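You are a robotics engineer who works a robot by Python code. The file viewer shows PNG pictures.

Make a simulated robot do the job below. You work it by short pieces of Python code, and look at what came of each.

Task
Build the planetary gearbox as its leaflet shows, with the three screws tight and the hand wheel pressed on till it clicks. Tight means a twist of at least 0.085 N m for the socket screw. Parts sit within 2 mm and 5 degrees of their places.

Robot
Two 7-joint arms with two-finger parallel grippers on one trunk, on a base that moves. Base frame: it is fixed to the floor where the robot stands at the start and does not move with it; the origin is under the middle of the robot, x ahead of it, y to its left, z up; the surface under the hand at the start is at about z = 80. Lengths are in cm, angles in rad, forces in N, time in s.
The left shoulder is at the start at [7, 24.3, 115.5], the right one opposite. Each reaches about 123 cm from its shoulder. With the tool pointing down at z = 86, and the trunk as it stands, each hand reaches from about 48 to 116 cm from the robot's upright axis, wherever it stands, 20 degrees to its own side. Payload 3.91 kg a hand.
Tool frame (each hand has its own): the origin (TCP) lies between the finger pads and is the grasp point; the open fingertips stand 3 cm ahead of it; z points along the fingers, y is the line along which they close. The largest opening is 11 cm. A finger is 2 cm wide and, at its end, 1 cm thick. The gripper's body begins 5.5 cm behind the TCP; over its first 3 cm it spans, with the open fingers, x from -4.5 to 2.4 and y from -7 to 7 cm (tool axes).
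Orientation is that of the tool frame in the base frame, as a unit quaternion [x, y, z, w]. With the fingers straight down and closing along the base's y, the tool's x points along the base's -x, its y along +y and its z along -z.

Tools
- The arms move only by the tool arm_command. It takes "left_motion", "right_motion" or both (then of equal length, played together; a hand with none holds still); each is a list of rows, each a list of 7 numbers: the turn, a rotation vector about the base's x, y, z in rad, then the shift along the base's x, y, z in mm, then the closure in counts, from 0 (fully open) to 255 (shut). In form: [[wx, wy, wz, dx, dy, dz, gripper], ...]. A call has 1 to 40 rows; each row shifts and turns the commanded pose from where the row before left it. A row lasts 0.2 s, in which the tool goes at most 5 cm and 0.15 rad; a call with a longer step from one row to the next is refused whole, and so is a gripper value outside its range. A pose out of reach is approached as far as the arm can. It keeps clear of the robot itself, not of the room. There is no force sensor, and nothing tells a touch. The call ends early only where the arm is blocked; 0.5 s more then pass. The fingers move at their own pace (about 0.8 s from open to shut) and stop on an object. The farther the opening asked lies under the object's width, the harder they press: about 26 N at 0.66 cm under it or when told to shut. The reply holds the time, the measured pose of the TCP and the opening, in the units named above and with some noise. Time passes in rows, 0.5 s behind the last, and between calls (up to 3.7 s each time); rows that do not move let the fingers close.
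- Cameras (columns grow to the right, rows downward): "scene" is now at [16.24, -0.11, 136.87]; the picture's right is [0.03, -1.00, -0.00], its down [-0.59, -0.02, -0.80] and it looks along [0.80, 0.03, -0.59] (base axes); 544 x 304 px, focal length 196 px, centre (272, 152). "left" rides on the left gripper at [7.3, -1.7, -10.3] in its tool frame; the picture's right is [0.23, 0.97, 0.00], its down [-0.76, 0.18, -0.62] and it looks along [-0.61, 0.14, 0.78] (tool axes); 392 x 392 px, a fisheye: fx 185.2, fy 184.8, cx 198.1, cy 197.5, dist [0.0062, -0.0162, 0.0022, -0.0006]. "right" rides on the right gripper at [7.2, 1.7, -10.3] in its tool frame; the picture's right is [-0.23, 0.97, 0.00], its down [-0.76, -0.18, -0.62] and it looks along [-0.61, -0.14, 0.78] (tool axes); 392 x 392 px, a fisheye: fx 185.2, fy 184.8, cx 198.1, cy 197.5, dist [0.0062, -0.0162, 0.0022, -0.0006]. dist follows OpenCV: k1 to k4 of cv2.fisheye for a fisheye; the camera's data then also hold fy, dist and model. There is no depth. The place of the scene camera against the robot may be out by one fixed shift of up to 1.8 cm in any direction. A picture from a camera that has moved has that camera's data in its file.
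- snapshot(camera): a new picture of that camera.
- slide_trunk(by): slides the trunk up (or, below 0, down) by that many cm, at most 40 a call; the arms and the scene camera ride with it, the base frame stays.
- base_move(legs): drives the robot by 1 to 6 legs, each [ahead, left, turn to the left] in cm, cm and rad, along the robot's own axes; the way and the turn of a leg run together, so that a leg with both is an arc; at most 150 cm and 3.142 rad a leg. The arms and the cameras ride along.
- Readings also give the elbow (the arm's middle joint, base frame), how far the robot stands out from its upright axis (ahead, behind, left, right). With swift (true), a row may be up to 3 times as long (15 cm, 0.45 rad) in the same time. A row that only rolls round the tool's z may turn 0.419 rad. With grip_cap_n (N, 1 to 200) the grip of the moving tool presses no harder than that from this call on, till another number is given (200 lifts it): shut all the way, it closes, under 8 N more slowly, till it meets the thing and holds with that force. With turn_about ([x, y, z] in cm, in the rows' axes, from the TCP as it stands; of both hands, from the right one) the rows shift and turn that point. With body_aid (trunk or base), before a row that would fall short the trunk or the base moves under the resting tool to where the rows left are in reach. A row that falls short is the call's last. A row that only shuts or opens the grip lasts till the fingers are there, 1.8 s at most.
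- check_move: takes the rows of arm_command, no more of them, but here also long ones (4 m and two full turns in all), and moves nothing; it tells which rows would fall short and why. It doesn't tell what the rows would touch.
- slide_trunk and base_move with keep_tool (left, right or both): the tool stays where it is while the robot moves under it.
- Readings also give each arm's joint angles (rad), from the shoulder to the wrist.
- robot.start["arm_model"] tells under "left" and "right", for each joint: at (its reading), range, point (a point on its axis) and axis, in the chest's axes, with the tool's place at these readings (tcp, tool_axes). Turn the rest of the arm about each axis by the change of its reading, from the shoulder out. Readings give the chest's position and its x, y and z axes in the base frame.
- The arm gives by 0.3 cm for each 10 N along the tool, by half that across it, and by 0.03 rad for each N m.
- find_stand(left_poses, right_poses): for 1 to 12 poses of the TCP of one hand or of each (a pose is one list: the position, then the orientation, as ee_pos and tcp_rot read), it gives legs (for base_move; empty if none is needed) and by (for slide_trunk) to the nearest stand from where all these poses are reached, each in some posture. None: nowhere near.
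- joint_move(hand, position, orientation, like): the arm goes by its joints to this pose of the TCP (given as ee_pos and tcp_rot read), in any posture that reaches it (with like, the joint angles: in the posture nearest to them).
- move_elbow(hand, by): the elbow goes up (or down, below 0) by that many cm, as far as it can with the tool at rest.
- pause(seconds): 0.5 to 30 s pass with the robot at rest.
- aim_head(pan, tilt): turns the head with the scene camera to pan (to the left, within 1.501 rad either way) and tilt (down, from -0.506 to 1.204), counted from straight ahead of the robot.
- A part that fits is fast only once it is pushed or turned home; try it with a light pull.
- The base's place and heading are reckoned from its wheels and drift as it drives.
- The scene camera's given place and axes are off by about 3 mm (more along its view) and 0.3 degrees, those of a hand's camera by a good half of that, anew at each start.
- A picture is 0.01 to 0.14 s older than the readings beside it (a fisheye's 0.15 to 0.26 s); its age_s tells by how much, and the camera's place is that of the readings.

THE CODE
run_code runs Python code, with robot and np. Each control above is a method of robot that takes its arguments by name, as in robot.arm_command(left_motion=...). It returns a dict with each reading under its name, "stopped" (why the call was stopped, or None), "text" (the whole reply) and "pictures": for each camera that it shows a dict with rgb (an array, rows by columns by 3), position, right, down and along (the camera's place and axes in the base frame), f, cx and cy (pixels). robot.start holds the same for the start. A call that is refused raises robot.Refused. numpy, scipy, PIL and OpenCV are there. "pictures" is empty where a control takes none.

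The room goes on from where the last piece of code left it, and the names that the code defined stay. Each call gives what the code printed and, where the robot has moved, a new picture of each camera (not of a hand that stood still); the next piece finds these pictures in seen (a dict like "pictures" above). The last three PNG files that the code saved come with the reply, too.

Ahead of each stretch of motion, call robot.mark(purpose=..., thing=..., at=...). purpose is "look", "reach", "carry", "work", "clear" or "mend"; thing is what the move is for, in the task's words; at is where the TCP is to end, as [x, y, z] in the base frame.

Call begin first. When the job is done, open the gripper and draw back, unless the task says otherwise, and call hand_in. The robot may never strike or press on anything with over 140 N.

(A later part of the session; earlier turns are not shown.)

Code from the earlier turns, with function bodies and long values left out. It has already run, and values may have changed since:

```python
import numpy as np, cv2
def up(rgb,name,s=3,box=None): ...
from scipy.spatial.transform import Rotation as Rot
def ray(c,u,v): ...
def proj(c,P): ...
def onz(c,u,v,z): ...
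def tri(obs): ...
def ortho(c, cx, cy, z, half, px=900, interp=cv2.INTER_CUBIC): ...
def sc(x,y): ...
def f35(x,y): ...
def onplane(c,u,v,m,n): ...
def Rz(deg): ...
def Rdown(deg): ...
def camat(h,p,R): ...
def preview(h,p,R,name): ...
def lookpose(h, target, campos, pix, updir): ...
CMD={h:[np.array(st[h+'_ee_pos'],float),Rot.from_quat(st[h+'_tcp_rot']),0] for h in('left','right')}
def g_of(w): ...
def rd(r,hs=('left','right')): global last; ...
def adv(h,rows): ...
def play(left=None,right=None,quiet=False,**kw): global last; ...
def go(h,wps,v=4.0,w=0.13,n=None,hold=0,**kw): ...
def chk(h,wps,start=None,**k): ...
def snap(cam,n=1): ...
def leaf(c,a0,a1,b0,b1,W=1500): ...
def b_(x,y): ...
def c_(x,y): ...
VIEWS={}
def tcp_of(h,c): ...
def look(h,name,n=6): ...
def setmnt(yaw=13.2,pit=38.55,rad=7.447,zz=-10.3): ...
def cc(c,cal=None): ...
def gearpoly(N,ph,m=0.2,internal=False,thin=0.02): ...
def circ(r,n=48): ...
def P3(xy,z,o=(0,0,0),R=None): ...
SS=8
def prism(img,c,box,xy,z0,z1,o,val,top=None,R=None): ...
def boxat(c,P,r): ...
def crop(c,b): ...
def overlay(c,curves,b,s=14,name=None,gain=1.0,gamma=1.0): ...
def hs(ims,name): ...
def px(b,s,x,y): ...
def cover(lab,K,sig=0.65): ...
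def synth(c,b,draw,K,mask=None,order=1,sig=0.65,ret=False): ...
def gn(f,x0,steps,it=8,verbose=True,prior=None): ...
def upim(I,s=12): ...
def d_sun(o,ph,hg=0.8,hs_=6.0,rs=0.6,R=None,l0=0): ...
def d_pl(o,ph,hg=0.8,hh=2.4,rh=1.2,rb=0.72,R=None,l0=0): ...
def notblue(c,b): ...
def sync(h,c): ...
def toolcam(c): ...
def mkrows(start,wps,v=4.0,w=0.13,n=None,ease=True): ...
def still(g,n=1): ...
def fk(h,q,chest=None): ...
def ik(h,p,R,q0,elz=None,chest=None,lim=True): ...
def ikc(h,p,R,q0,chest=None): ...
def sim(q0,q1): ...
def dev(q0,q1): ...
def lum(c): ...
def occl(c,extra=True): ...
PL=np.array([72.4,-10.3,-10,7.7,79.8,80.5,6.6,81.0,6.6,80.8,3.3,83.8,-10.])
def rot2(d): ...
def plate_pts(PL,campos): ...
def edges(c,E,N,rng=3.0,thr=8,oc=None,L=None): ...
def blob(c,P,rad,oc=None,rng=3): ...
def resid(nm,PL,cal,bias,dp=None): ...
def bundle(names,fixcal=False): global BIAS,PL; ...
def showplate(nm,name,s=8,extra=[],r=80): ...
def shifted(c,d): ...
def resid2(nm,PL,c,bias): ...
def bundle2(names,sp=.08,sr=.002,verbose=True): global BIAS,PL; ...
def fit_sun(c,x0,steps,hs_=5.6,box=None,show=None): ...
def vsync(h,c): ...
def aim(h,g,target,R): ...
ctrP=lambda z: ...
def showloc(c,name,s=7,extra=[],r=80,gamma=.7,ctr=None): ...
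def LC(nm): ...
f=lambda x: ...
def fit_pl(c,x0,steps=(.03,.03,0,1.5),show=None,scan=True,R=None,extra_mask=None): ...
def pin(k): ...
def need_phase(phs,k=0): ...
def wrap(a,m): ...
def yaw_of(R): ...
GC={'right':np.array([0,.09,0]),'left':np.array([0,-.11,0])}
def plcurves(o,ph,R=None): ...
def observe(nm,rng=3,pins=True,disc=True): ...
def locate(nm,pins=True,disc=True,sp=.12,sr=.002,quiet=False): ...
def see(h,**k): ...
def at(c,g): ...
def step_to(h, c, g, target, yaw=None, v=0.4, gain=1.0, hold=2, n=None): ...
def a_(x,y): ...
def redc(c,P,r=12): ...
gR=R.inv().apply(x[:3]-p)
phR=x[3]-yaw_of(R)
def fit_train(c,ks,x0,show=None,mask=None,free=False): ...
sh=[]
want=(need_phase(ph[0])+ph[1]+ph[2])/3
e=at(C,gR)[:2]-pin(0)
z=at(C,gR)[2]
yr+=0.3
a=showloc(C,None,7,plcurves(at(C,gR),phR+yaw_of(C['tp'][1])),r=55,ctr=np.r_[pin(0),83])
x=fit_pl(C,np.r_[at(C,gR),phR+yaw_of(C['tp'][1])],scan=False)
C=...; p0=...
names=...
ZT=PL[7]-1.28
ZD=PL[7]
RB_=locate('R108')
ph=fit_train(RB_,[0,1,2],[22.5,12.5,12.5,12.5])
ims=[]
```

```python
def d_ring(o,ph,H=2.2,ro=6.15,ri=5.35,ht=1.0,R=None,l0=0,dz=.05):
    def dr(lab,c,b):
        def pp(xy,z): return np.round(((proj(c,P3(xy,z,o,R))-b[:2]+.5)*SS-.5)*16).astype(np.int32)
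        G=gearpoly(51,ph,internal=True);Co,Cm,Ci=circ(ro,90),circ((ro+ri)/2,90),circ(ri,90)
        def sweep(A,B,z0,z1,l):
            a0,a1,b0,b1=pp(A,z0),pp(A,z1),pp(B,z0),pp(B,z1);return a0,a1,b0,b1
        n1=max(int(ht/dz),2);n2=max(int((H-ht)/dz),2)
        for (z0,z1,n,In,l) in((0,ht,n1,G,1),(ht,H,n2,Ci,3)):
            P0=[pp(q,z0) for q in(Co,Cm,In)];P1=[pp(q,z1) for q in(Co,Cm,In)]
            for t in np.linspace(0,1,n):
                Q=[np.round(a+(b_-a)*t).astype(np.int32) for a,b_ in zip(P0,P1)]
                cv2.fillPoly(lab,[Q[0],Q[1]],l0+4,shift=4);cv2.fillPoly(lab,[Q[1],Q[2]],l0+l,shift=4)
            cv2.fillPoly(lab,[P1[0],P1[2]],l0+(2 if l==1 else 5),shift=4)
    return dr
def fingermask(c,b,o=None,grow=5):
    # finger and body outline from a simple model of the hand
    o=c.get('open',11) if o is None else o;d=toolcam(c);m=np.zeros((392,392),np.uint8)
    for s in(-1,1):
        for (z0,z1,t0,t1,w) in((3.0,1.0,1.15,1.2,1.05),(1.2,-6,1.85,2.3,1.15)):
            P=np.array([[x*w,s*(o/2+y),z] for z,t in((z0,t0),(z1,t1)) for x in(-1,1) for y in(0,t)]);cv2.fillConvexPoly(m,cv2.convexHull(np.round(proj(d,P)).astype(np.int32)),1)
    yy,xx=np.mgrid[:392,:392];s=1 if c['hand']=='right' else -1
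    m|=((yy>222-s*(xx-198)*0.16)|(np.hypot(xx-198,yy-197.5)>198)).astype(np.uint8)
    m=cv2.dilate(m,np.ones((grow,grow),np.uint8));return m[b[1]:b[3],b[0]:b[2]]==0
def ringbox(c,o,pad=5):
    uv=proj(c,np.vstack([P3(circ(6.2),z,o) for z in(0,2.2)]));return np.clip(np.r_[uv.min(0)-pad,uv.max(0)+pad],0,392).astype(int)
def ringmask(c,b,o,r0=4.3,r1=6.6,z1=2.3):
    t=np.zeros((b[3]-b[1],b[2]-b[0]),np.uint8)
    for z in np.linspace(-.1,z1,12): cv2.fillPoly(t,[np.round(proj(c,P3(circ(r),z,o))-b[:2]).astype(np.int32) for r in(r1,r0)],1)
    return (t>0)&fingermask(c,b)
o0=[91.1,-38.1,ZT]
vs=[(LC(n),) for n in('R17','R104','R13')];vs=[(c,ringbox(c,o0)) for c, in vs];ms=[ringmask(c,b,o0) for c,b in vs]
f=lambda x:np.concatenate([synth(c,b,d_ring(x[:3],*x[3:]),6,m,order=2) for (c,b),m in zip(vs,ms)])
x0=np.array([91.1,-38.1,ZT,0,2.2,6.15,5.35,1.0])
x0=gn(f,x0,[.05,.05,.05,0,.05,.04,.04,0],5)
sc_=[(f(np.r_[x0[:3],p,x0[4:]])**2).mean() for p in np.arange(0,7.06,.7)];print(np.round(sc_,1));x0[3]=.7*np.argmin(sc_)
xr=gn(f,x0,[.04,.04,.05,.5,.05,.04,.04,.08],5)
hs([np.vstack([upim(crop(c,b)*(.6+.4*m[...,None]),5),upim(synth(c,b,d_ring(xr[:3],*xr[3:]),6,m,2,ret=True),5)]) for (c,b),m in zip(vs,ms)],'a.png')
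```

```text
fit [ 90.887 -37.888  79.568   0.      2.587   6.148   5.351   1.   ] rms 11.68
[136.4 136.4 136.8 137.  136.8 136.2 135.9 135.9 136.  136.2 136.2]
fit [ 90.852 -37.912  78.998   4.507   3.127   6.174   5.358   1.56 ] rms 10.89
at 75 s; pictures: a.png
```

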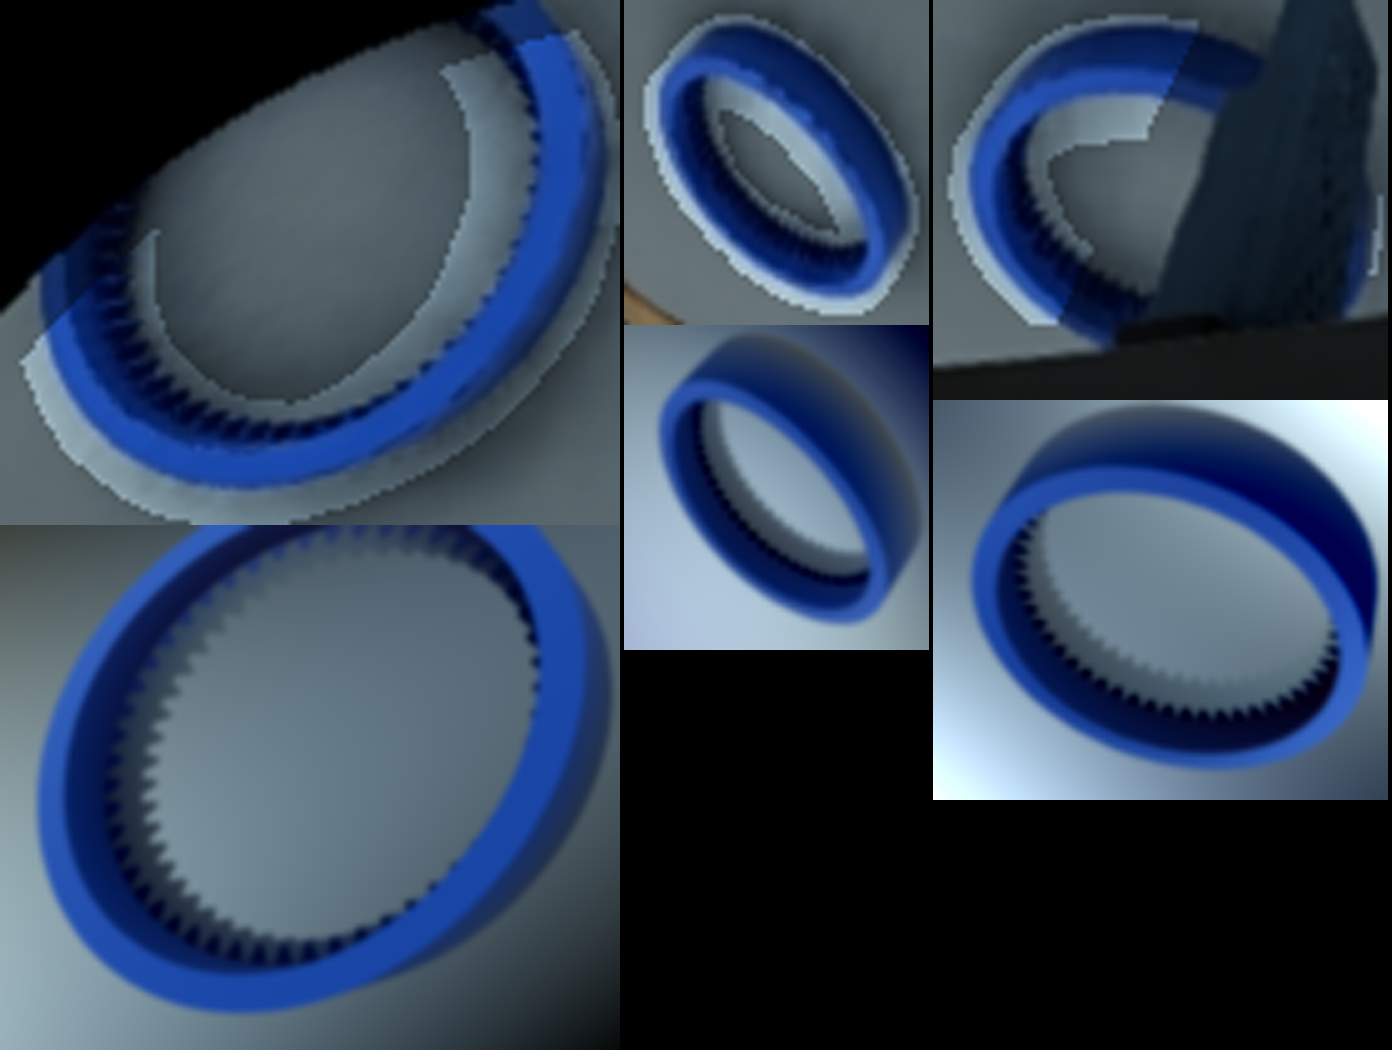

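```python
def fit_ring(c,x0,steps=(.04,.04,0,.5),show=None,scan=True,mask=None,R=None,order=1):
    x0=np.array(x0,float);b=ringbox(c,x0[:3]);m=ringmask(c,b,x0[:3])
    if mask is not None: m&=mask(c,b)
    dr=lambda x:d_ring(x[:3],x[3],2.0,6.16,5.355,1.0,R)
    f=lambda x:synth(c,b,dr(x),6,m,order=order)
    if scan:
        x0=gn(f,x0,[.06,.06,0,0],3,verbose=False)
        s=[(f(np.r_[x0[:3],p])**2).mean() for p in np.arange(0,7,.7059)];print(np.round(s,1));x0[3]=.7059*np.argmin(s)
    x=gn(f,x0,steps,6)
    if show is not None: show+=[upim(crop(c,b)*(.6+.4*m[...,None]),6),upim(synth(c,b,dr(x),6,m,order,ret=True),6)]
    return x
xr=fit_ring(LC('R17'),[90.87,-37.9,ZT,0]);xr2=fit_ring(LC('R104'),[90.87,-37.9,ZT,0],(.04,.04,0,0),scan=False)
rc=(xr[:2]+xr2[:2])/2
GC['right']=np.array([0,0.05,0])
vsync('right',RB_);G=g_of(2.8);yg=5
gring=np.array([0,5.76+GC['right'][1],0])
tr=aim('right',gring,np.r_[rc,87.5],Rdown(yg));print(tr)
robot.mark(purpose='reach',thing='ring gear',at=[float(tr[0]),float(tr[1]),84.3])
r=go('right',[([77,-22,93.5],Rdown(-5),G),([85,-37,92],Rdown(yg),G),(tr,Rdown(yg),G,2.5)],hold=3)
R19=look('right','R19');c=cc(R19);sh=[];xr=fit_ring(c,np.r_[rc,ZT,xr[3]],show=sh);hs(sh,'a.png');p,R=c['tp'];print(p,R.inv().apply(xr[:3]-p))
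```

```text
[258.1 258.8 255.8 249.  241.  237.6 238.4 242.4 248.9 254.6]
fit [ 90.928 -37.834  80.145   3.657] rms 15.24
fit [ 90.705 -37.832  80.145   0.   ] rms 16.29
[ 91.323 -43.621  87.5  ]
right pos [ 91.45 -43.71  87.25] err [ 0.127 -0.089 -0.25 ] roterr [-0.002 -0.    -0.005] open 2.8 q [ 1.552  0.867 -1.702  1.349 -1.557  1.419 -2.74 ]
t 78.6 stopped None
[332.9 331.7 321.3 303.5 285.4 274.6 276.7 290.4 308.1 324.4]
fit [ 90.889 -37.78   80.145   3.765] rms 16.53
[ 91.318 -43.615  87.252] [-0.058  5.86   7.099]
at 79 s; pictures: scene, right, a.png
```

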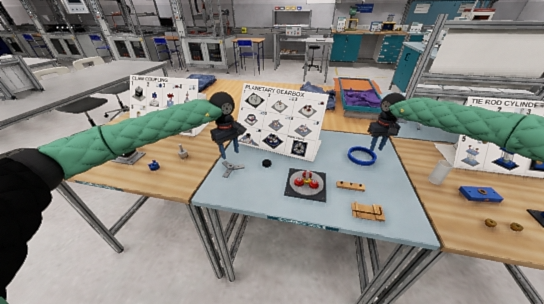

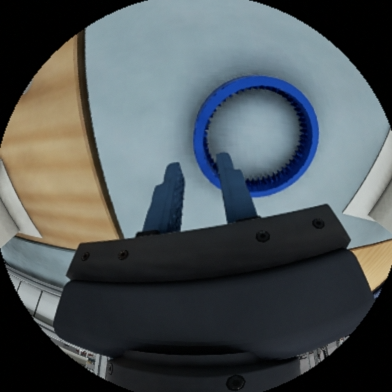

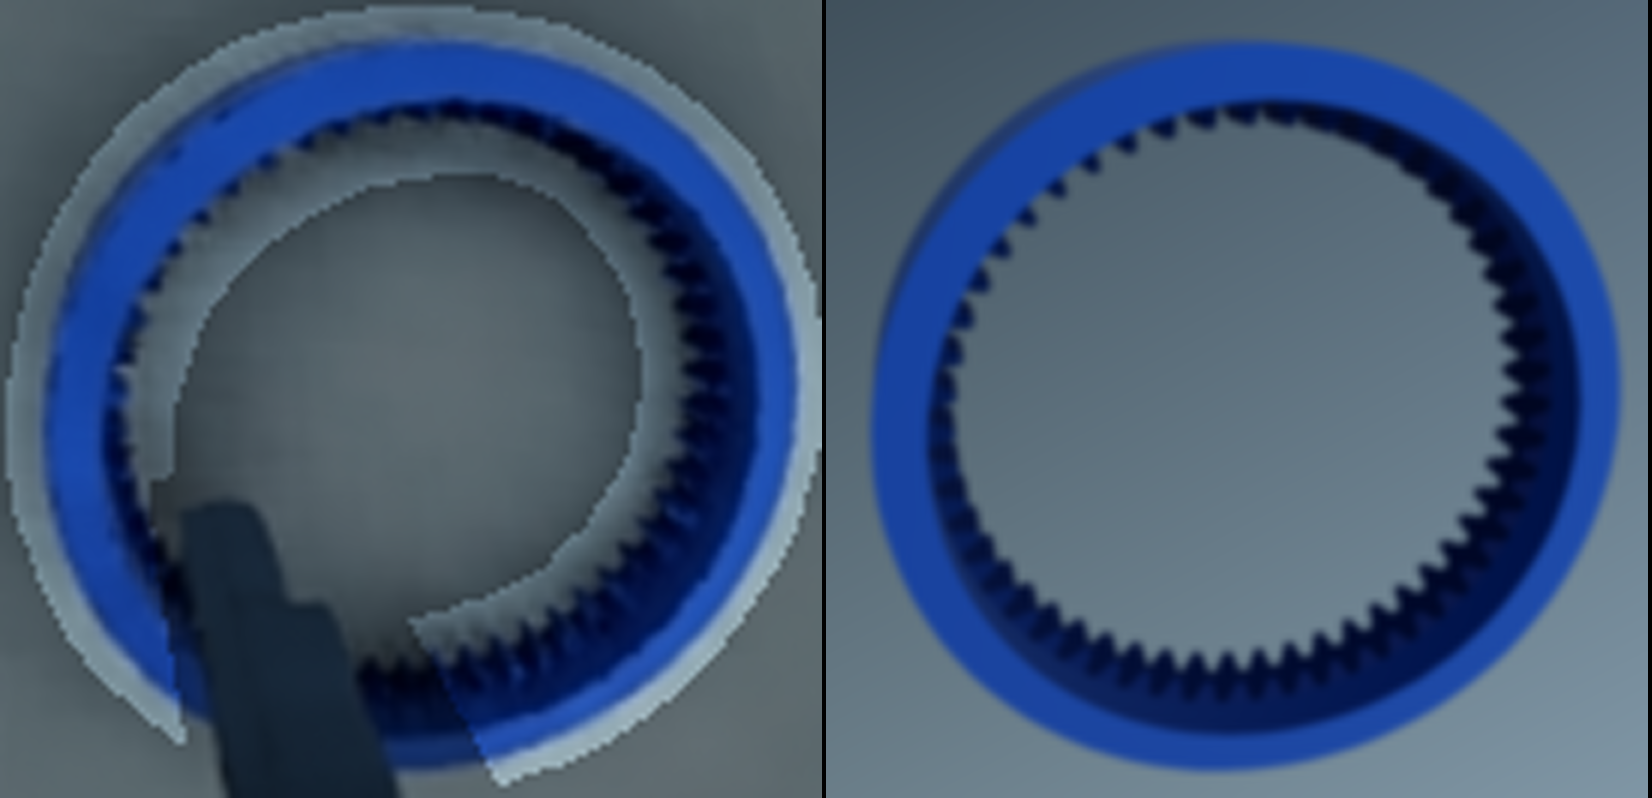

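```python
def ring_need(php): al=PL[12];return (al+wrap(php-al,20)*18/51+180/51)%(360/51)
PR=360/51
sync('right',R19)
tr=aim('right',np.array([0,5.72+GC['right'][1],0]),np.r_[xr[:2],84.33],Rdown(yg))
r=play(right=mkrows(CMD['right'],[(tr,Rdown(yg),G)],v=1.2)+still(G,1)+still(255,3))
R20=look('right','R20');c=cc(R20);sh=[];x=fit_ring(c,xr,show=sh,scan=False);p,R=c['tp'];gR=R.inv().apply(x[:3]-p);phR=x[3]-yaw_of(R);print(p,gR,phR%PR,ring_need(ph[1:].mean()))
hs(sh,'a.png')
if 0.55<r['right_opening']<1.1:
    yr=18+wrap(ring_need(ph[1:].mean())-phR-18,PR);print(yr)
    A=lambda P,y=yr:aim('right',gR,P,Rdown(y))
    robot.mark(purpose='carry',thing='ring gear',at=[float(x) for x in A(np.r_[PL[:2],ZD])])
    r=go('right',[(CMD['right'][0]+[0,0,3],Rdown(yg),255,1.2),(A([87,-35,87.5],8),Rdown(8),255,3),(A([79,-27,89],13),Rdown(13),255,3),(A(np.r_[PL[:2],89]),Rdown(yr),255,3),(A(np.r_[PL[:2],84.9]),Rdown(yr),255,1.5)],hold=3)
    C=see('right');p,R=C['tp'];print('ring',at(C,gR),PL[:2])
    def ringcurves(o,ph,R=None): return [P3(gearpoly(51,ph,internal=True),0,o,R),P3(circ(6.16,90),2,o,R),P3(circ(5.355,90),2,o,R)]
    overlay(C,ringcurves(at(C,gR),phR+yaw_of(R)),ringbox(C,at(C,gR),14),7,'b.png',gamma=.6)
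```

```text
sync right true [ 91.318 -43.615  87.252] off [-0.006  0.006 -0.248] [-0.001 -0.    -0.004]
right pos [ 91.52 -43.55  84.37] err [ 0.128 -0.021  0.04 ] roterr [-0.     0.002  0.003] open 0.83 q [ 1.518  0.857 -1.703  1.333 -1.569  1.388 -2.754]
t 80.6 stopped None
fit [ 91.111 -37.753  80.145   2.964] rms 17.62
[ 91.581 -43.473  84.2  ] [-0.065  5.741  4.052] 4.7394095347493295 1.1896814519947938
17.626742505480756
right pos [ 74.55 -15.95  88.81] err [ 0.162 -0.19  -0.142] roterr [ 0.002 -0.002  0.002] open 0.83 q [ 1.588  0.763 -1.714  1.887 -1.609  1.433 -2.325]
t 85.5 stopped None
locate R109 d [0.002 0.111 0.078] [0.113 0.406 0.609] n 106 4 rms 0.132 tcp [ 74.481 -15.802  88.958] tilt [ 0.003 -0.002] yaw 17.7
ring [ 72.804 -10.303  84.917] [ 72.712 -10.269]
at 86 s; pictures: scene, right, a.png, b.png
```

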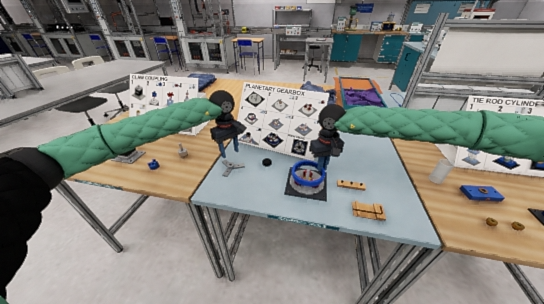

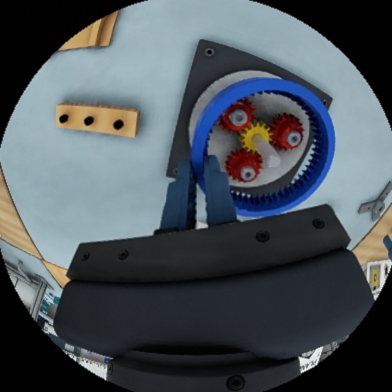

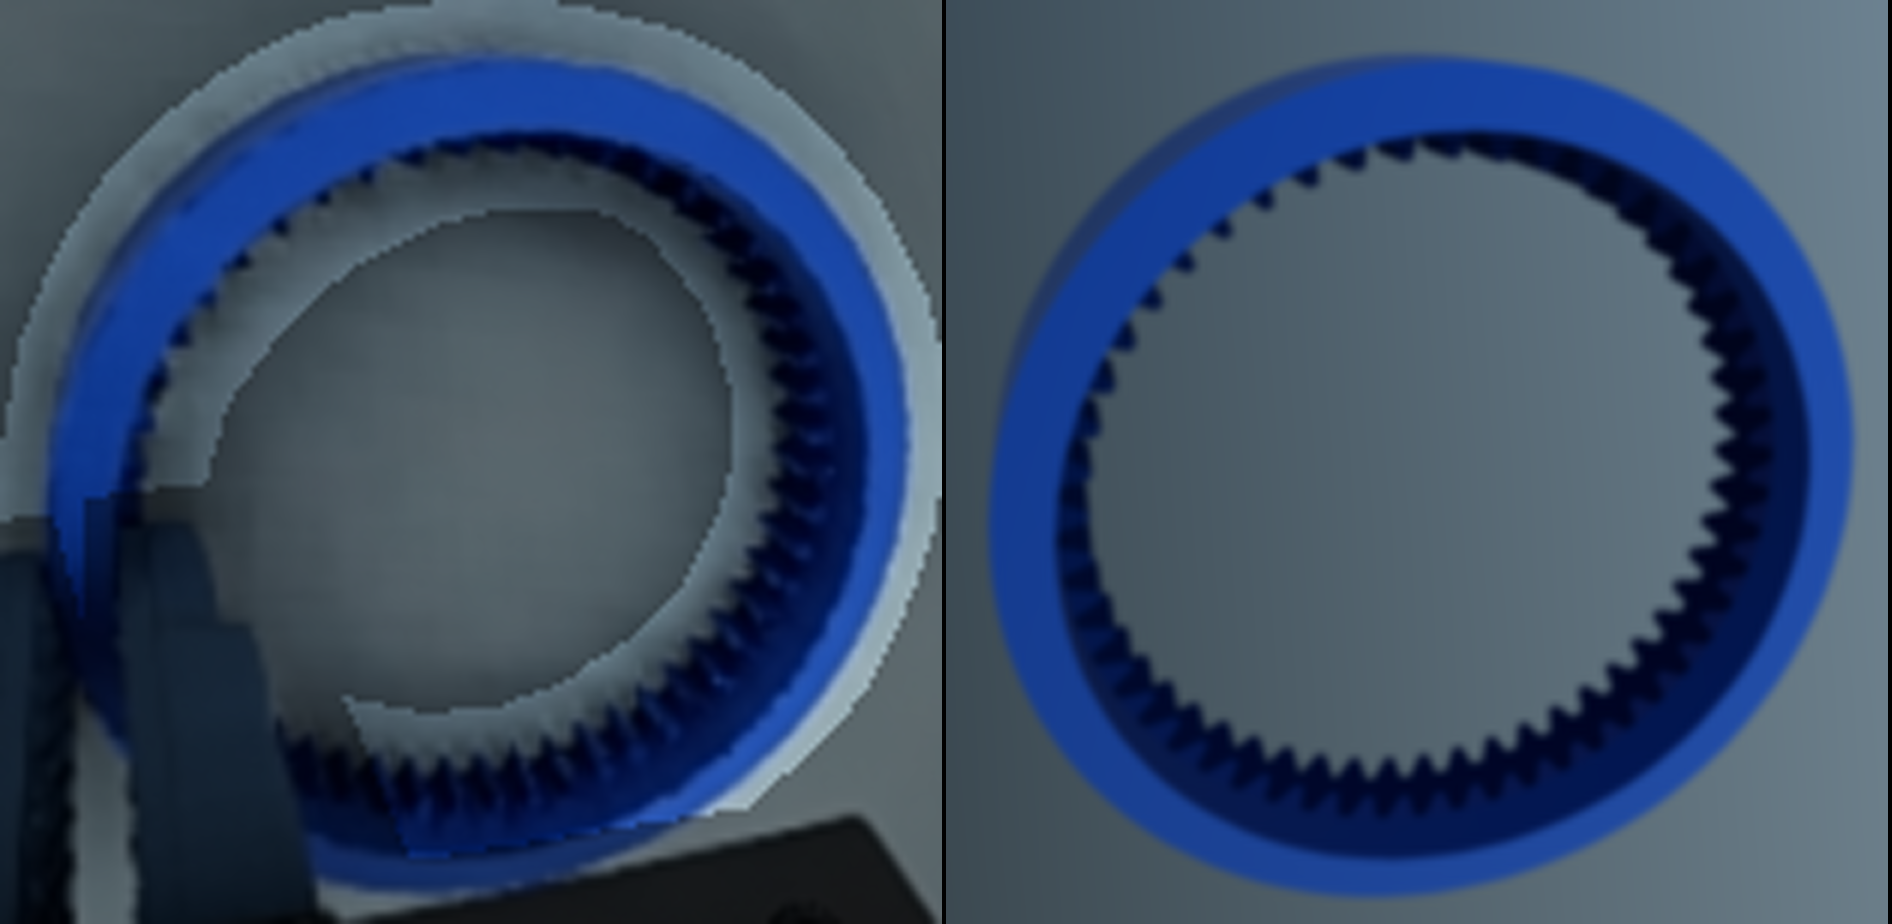

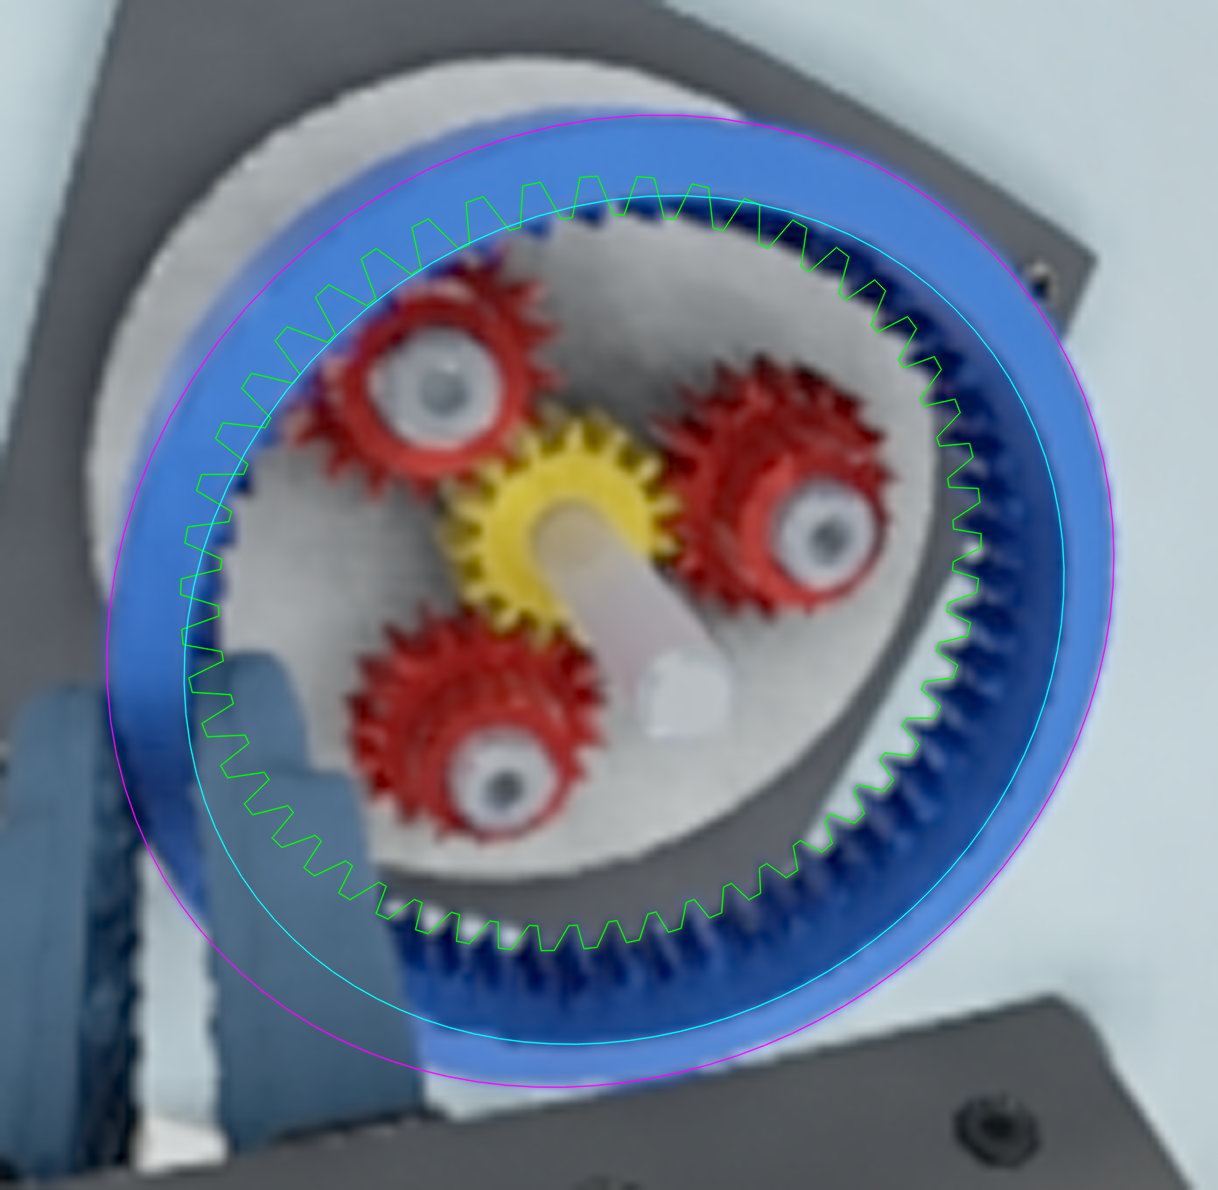

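```python
def fit_ring6(c,x0,steps):
    b=ringbox(c,x0[:3]);m=ringmask(c,b,x0[:3])
    f=lambda x:synth(c,b,d_ring(x[:3],x[3],2.0,6.16,5.355,1.0,Rot.from_rotvec([x[4],x[5],0])),6,m,order=1)
    return gn(f,x0,steps,6)
c=cc(R20);p,R=c['tp']
xa=fit_ring6(c,np.r_[p+R.apply(gR),phR+yaw_of(R),0,0],[.04,.04,.05,.5,0,0]);print(R.inv().apply(xa[:3]-p))
xb=fit_ring6(c,xa,[.04,.04,.05,.5,.006,.006]);print(R.inv().apply(xb[:3]-p))
# has it moved between the grip and now? compare the blue outline
bl=lambda c:np.clip((np.asarray(c['rgb'])[...,2]-np.asarray(c['rgb'])[...,0]-30)/50,0,1)
im=np.stack([bl(R20),bl(C),bl(C)],-1)*255;up(im,'a.png',6,(180,65,345,230))
```

```text
fit [ 91.129 -37.7    80.014   2.783   0.      0.   ] rms 17.11
[-0.088  5.793  4.183]
fit [ 91.09  -37.757  80.151   2.809  -0.019   0.016] rms 16.57
[-0.044  5.739  4.046]
at 86 s; pictures: a.png
```

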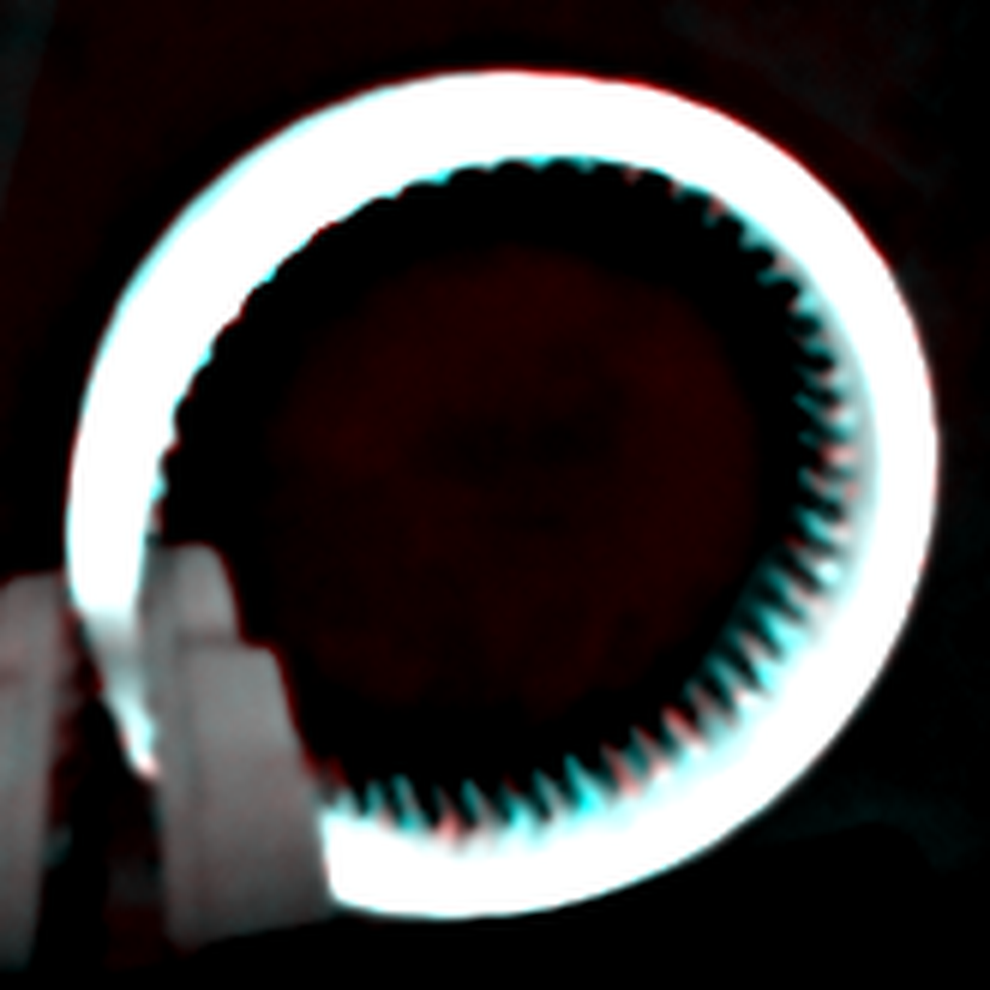

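```python
gR=np.array([-0.07,5.77,4.13]);phR=2.85-yaw_of(cc(R20)['tp'][1])
yr=18+wrap(ring_need(ph[1:].mean())-phR-18,PR);print(yr)
CMD['right'][0]=C['tp'][0].copy();CMD['right'][1]=Rdown(yaw_of(C['tp'][1]))
r=go('right',[(aim('right',gR,np.r_[PL[:2],82.8],Rdown(yr)),Rdown(yr),255)],v=.6,hold=2)
C=see('right');p,R=C['tp'];print('ring',at(C,gR),PL[:2],'phase',(phR+yaw_of(R))%PR)
overlay(C,ringcurves(at(C,gR),phR+yaw_of(R))[:1]+[P3(gearpoly(18,12.4),ZD+1,np.r_[pin(k),0]) for k in range(3)],ringbox(C,at(C,gR),6),8,'b.png',gamma=.6);
```

```text
17.74046605585162
right pos [ 74.63 -15.88  86.81] err [ 0.226 -0.095 -0.12 ] roterr [ 0.002 -0.002 -0.002] open 0.83 q [ 1.566  0.759 -1.723  1.88  -1.634  1.415 -2.325]
t 87.0 stopped None
locate R110 d [-0.016 -0.016  0.069] [-1.538  0.761  0.02 ] n 76 5 rms 0.097 tcp [ 74.521 -15.878  86.926] tilt [ 0.001 -0.002] yaw 17.7
ring [ 72.84  -10.357  82.797] [ 72.712 -10.269] phase 1.186166128968095
at 87 s; pictures: scene, right, b.png
```

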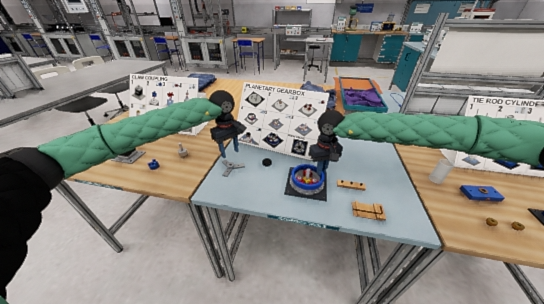

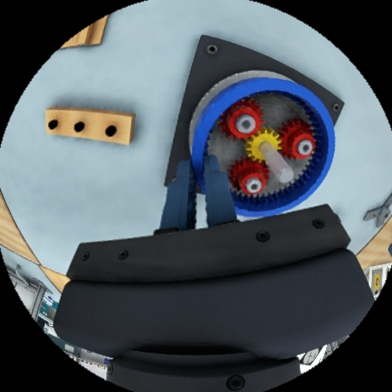

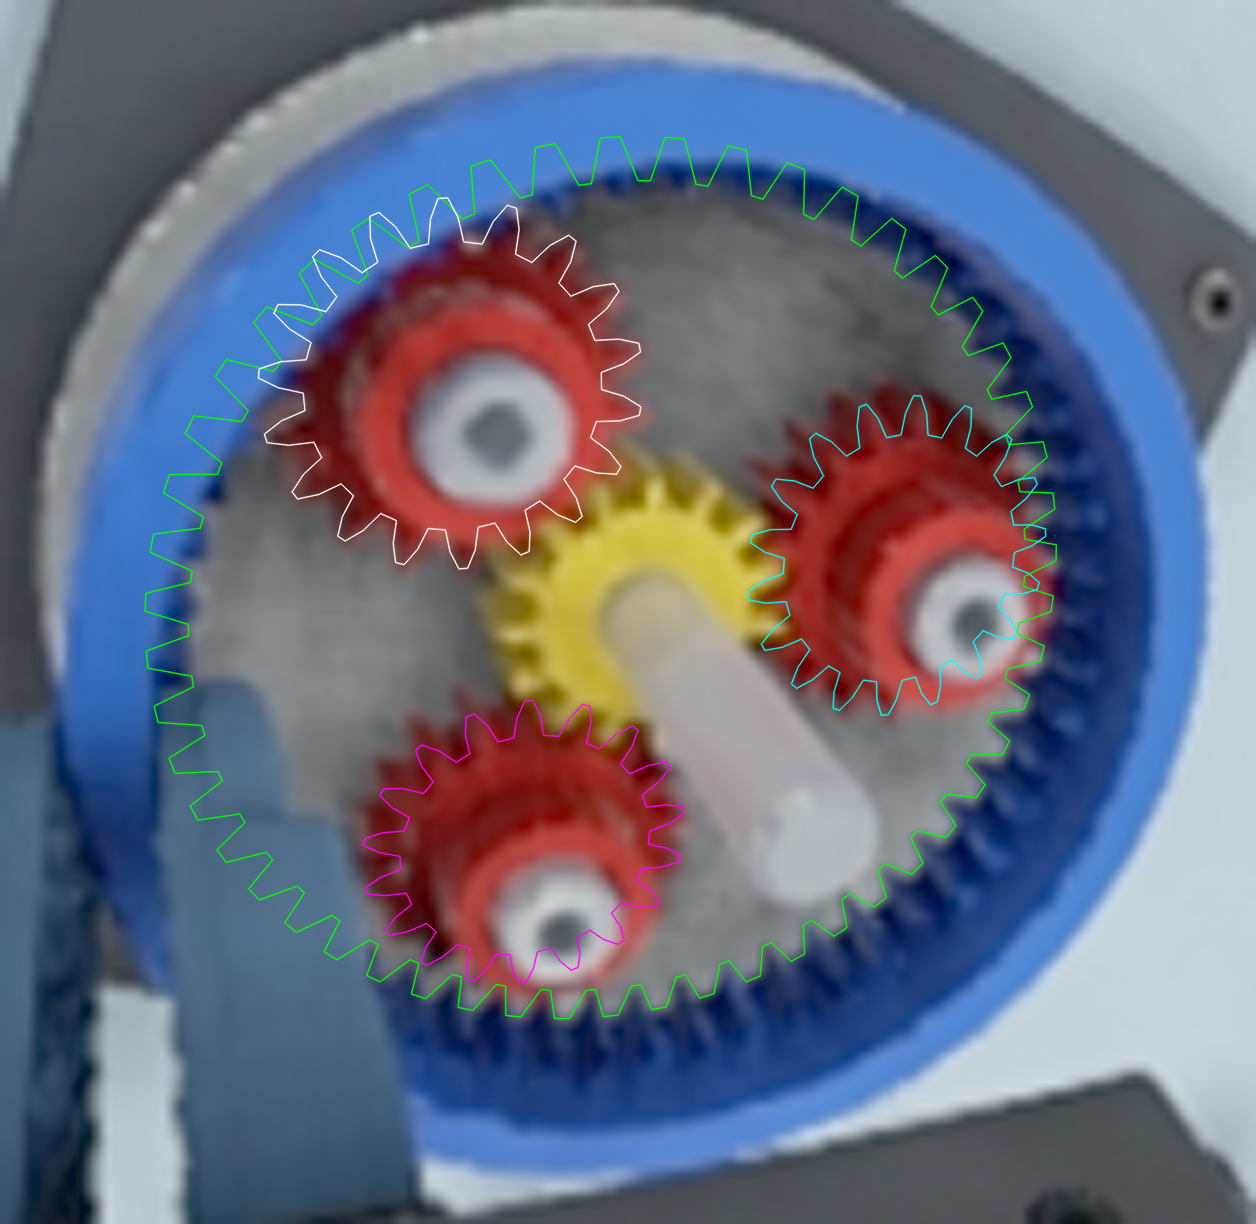

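```python
step_to('right',C,gR,np.r_[PL[:2],82.6],gain=.85,n=2)
C=see('right');e=at(C,gR)[:2]-PL[:2];print('ring',at(C,gR),e)
if np.linalg.norm(e)<.075:
    p0=CMD['right'][0]-np.r_[e*.5,0];z=at(C,gR)[2]
    r=go('right',[(p0+[0,0,82.05-z],CMD['right'][1],255,.14)],hold=2)
    C=see('right');print('ring',at(C,gR))
p,R=C['tp']
im=np.stack([bl(R20),bl(C),bl(C)],-1)*255;up(im,'a.png',5,(180,65,345,230))
overlay(C,ringcurves(at(C,gR),phR+yaw_of(R))[1:],ringbox(C,at(C,gR),6),7,'b.png',gamma=.6);
```

```text
locate R111 d [-0.114 -0.142  0.146] [-1.64   0.488 -0.063] n 77 5 rms 0.088 tcp [ 74.38  -15.756  86.814] tilt [ 0.002 -0.001] yaw 17.7
ring [ 72.693 -10.231  82.693] [-0.019  0.038]
right pos [ 74.5  -15.75  86.19] err [ 0.195 -0.021  0.1  ] roterr [ 0.002 -0.002 -0.002] open 0.83 q [ 1.557  0.757 -1.726  1.88  -1.642  1.408 -2.32 ]
t 89.6 stopped None
locate R112 d [ 0.127 -0.131  0.059] [-2.057  0.643  1.099] n 79 5 rms 0.094 tcp [ 74.377 -15.738  86.142] tilt [ 0.002 -0.002] yaw 17.7
ring [ 72.693 -10.214  82.018]
at 90 s; pictures: scene, right, a.png, b.png
```

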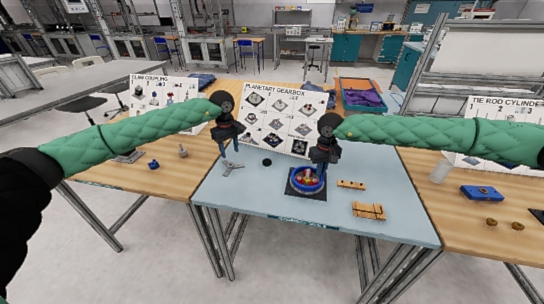

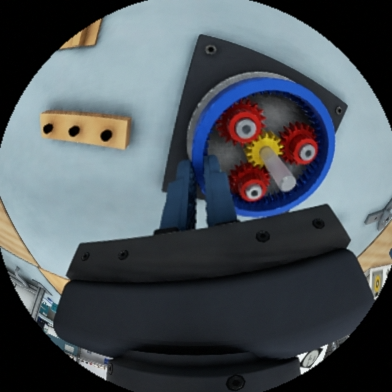

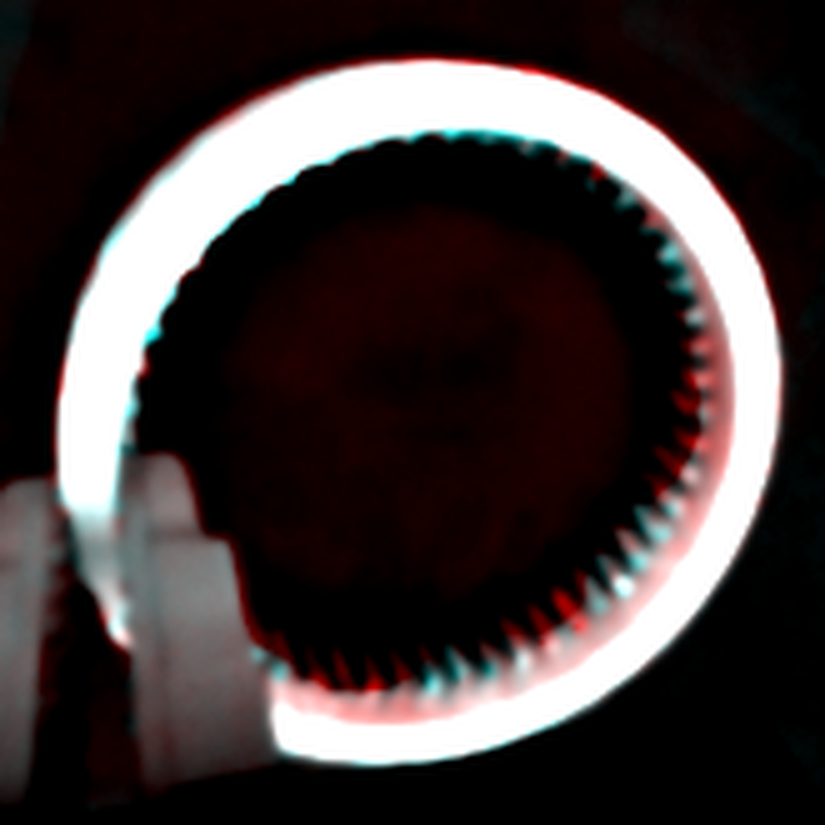

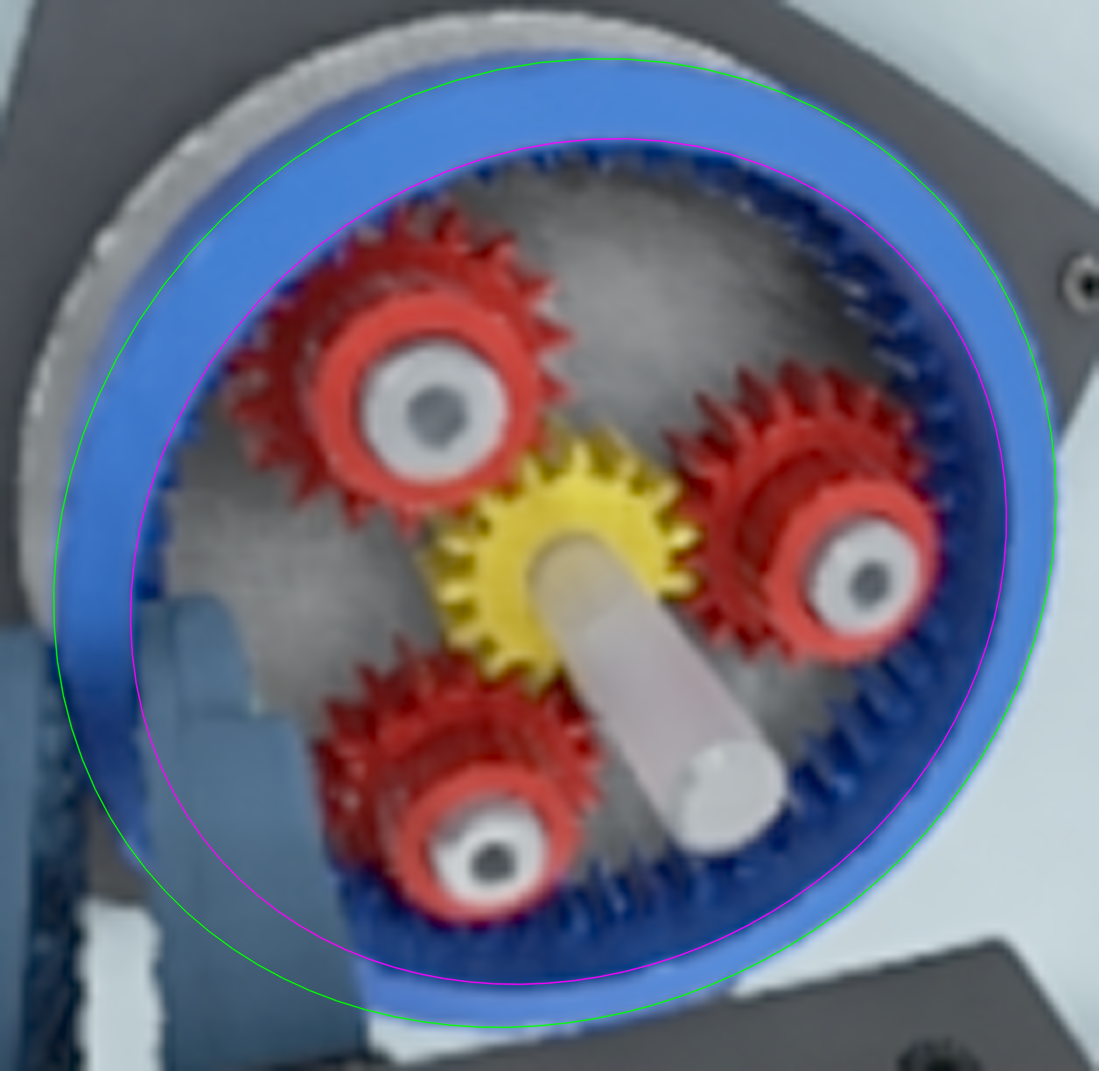

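```python
r=go('right',[(CMD['right'][0]+[0,-.02,ZD-.12-at(C,gR)[2]],CMD['right'][1],255,.2)],hold=2)
C=see('right');print('ring',at(C,gR),ZD);p,R=C['tp']
overlay(C,ringcurves(at(C,gR),phR+yaw_of(R))[1:],ringbox(C,at(C,gR),6),6,'b.png',gamma=.6);
def spoly(th,L,w):
    P=[]
    for k in range(3):
        M=rot2(th+120*k);P+=[M@[w/np.tan(np.pi/3),-w],M@[L,-w],M@[L,w]]
    return np.array(P)
def d_sp(o,th,t=.9,H=2.3,L=5.9,w=1.1,rh=1.55,rb=.65,rs=.28,rp=3.3,R=None):
    def dr(lab,c,b):
        prism(lab,c,b,spoly(th,L,w),0,t,o,1,2,R)
        for k in range(3): prism(lab,c,b,circ(rs,16)+rot2(th+120*k)@[rp,0],t,t,o,6,6,R)
        prism(lab,c,b,circ(rh,32),t,H,o,3,4,R);prism(lab,c,b,circ(rb,24),H,H,o,5,5,R)
    return dr
def spbox(c,o,pad=4):
    uv=proj(c,np.vstack([P3(circ(6.0),z,o) for z in(0,1.2)]));return np.clip(np.r_[uv.min(0)-pad,uv.max(0)+pad],0,392).astype(int)
def spmask(c,b,o,th,g=7):
    t=np.zeros(((b[3]-b[1])*SS,(b[2]-b[0])*SS),np.uint8);d_sp(o,th)(t,c,b);t=(t[SS//2::SS,SS//2::SS]>0).astype(np.uint8)
    return (cv2.dilate(t,np.ones((g,g),np.uint8))>0)&fingermask(c,b)
o0=np.array([80.9,21.3,ZT]);vs=[cc(VIEWS[n]) for n in('L2','L3','L10')]
print([tri([(vs[0],*px((0,0),3.5,*a)),(vs[1],*px((15,62),10,*b_))])[0] for a,b_ in(((316,305),(353,368)),((369,434),(584,877)),((252,420),(196,817)),((293,394),(287,737)))])
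```

```text
right pos [ 74.39 -15.68  85.65] err [0.085 0.069 0.273] roterr [ 0.     0.    -0.002] open 0.83 q [ 1.55   0.756 -1.728  1.876 -1.644  1.407 -2.323]
t 91.1 stopped None
locate R113 d [-0.062 -0.109  0.007] [-1.949  2.884  0.768] n 78 5 rms 0.117 tcp [ 74.33  -15.76   85.695] tilt [-0.     0.003] yaw 17.8
ring [ 72.625 -10.245  81.569] 81.42485293494249
[array([81.575, 18.092, 81.209]), array([77.6  , 21.948, 81.378]), array([83.017, 23.43 , 81.269]), array([80.798, 21.199, 82.349])]
at 91 s; pictures: scene, right, b.png
```

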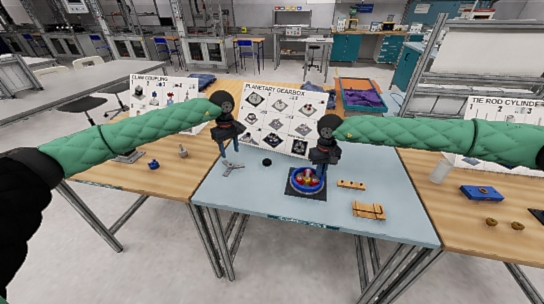

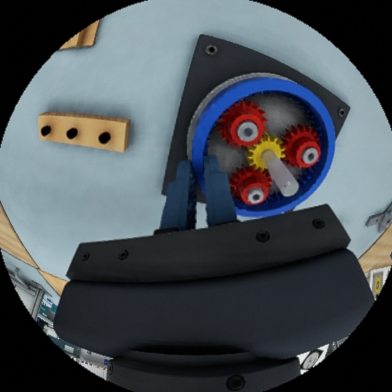

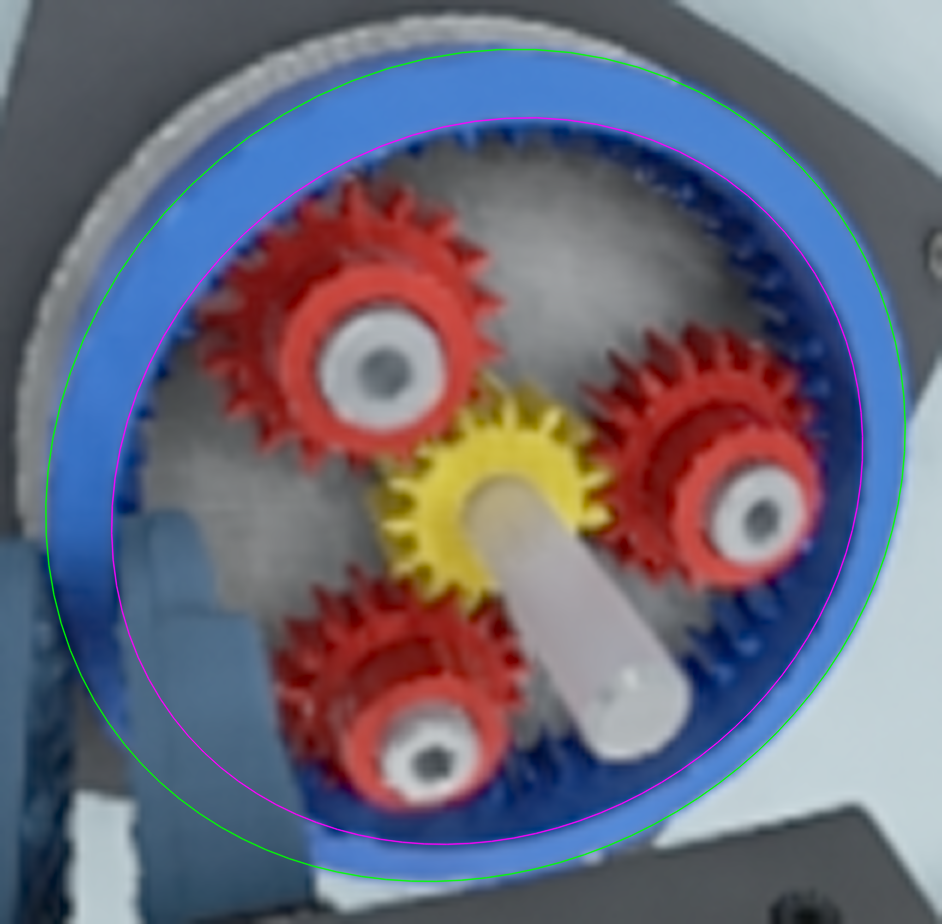

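```python
o0=np.array([80.75,21.17,ZT]);vb=[(c,spbox(c,o0)) for c in vs];ms=[spmask(c,b,o0,44.6,9) for c,b in vb]
f=lambda x:np.concatenate([synth(c,b,d_sp(x[:3],*x[3:]),7,m,order=1) for (c,b),m in zip(vb,ms)])
xsp=gn(f,[80.75,21.17,ZT,44.6,1.1,2.25,5.8,1.1,1.55,.65,.28],[.04,.04,0,.6,.05,.05,.04,.03,.03,.03,.03],8)
hs([np.vstack([upim(crop(c,b)*(.6+.4*m[...,None]),5),upim(synth(c,b,d_sp(xsp[:3],*xsp[3:]),7,m,1,ret=True),5)]) for (c,b),m in zip(vb,ms)],'a.png')
ims=[]
for nm in('R14','R113','R3'):
    c=LC(nm);b=boxat(c,[71.6,-27.3,82],42 if nm!='R14' else 70);ims.append(overlay(c,[],b,8 if nm!='R14' else 10,gamma=.5))
hs(ims[:1],'b.png');hs(ims[1:],'c.png')
```

```text
fit [80.984 21.373 80.145 44.756  0.852  1.984  5.802  1.2    1.943  0.624  0.337] rms 17.35
at 91 s; pictures: a.png, b.png, c.png
```

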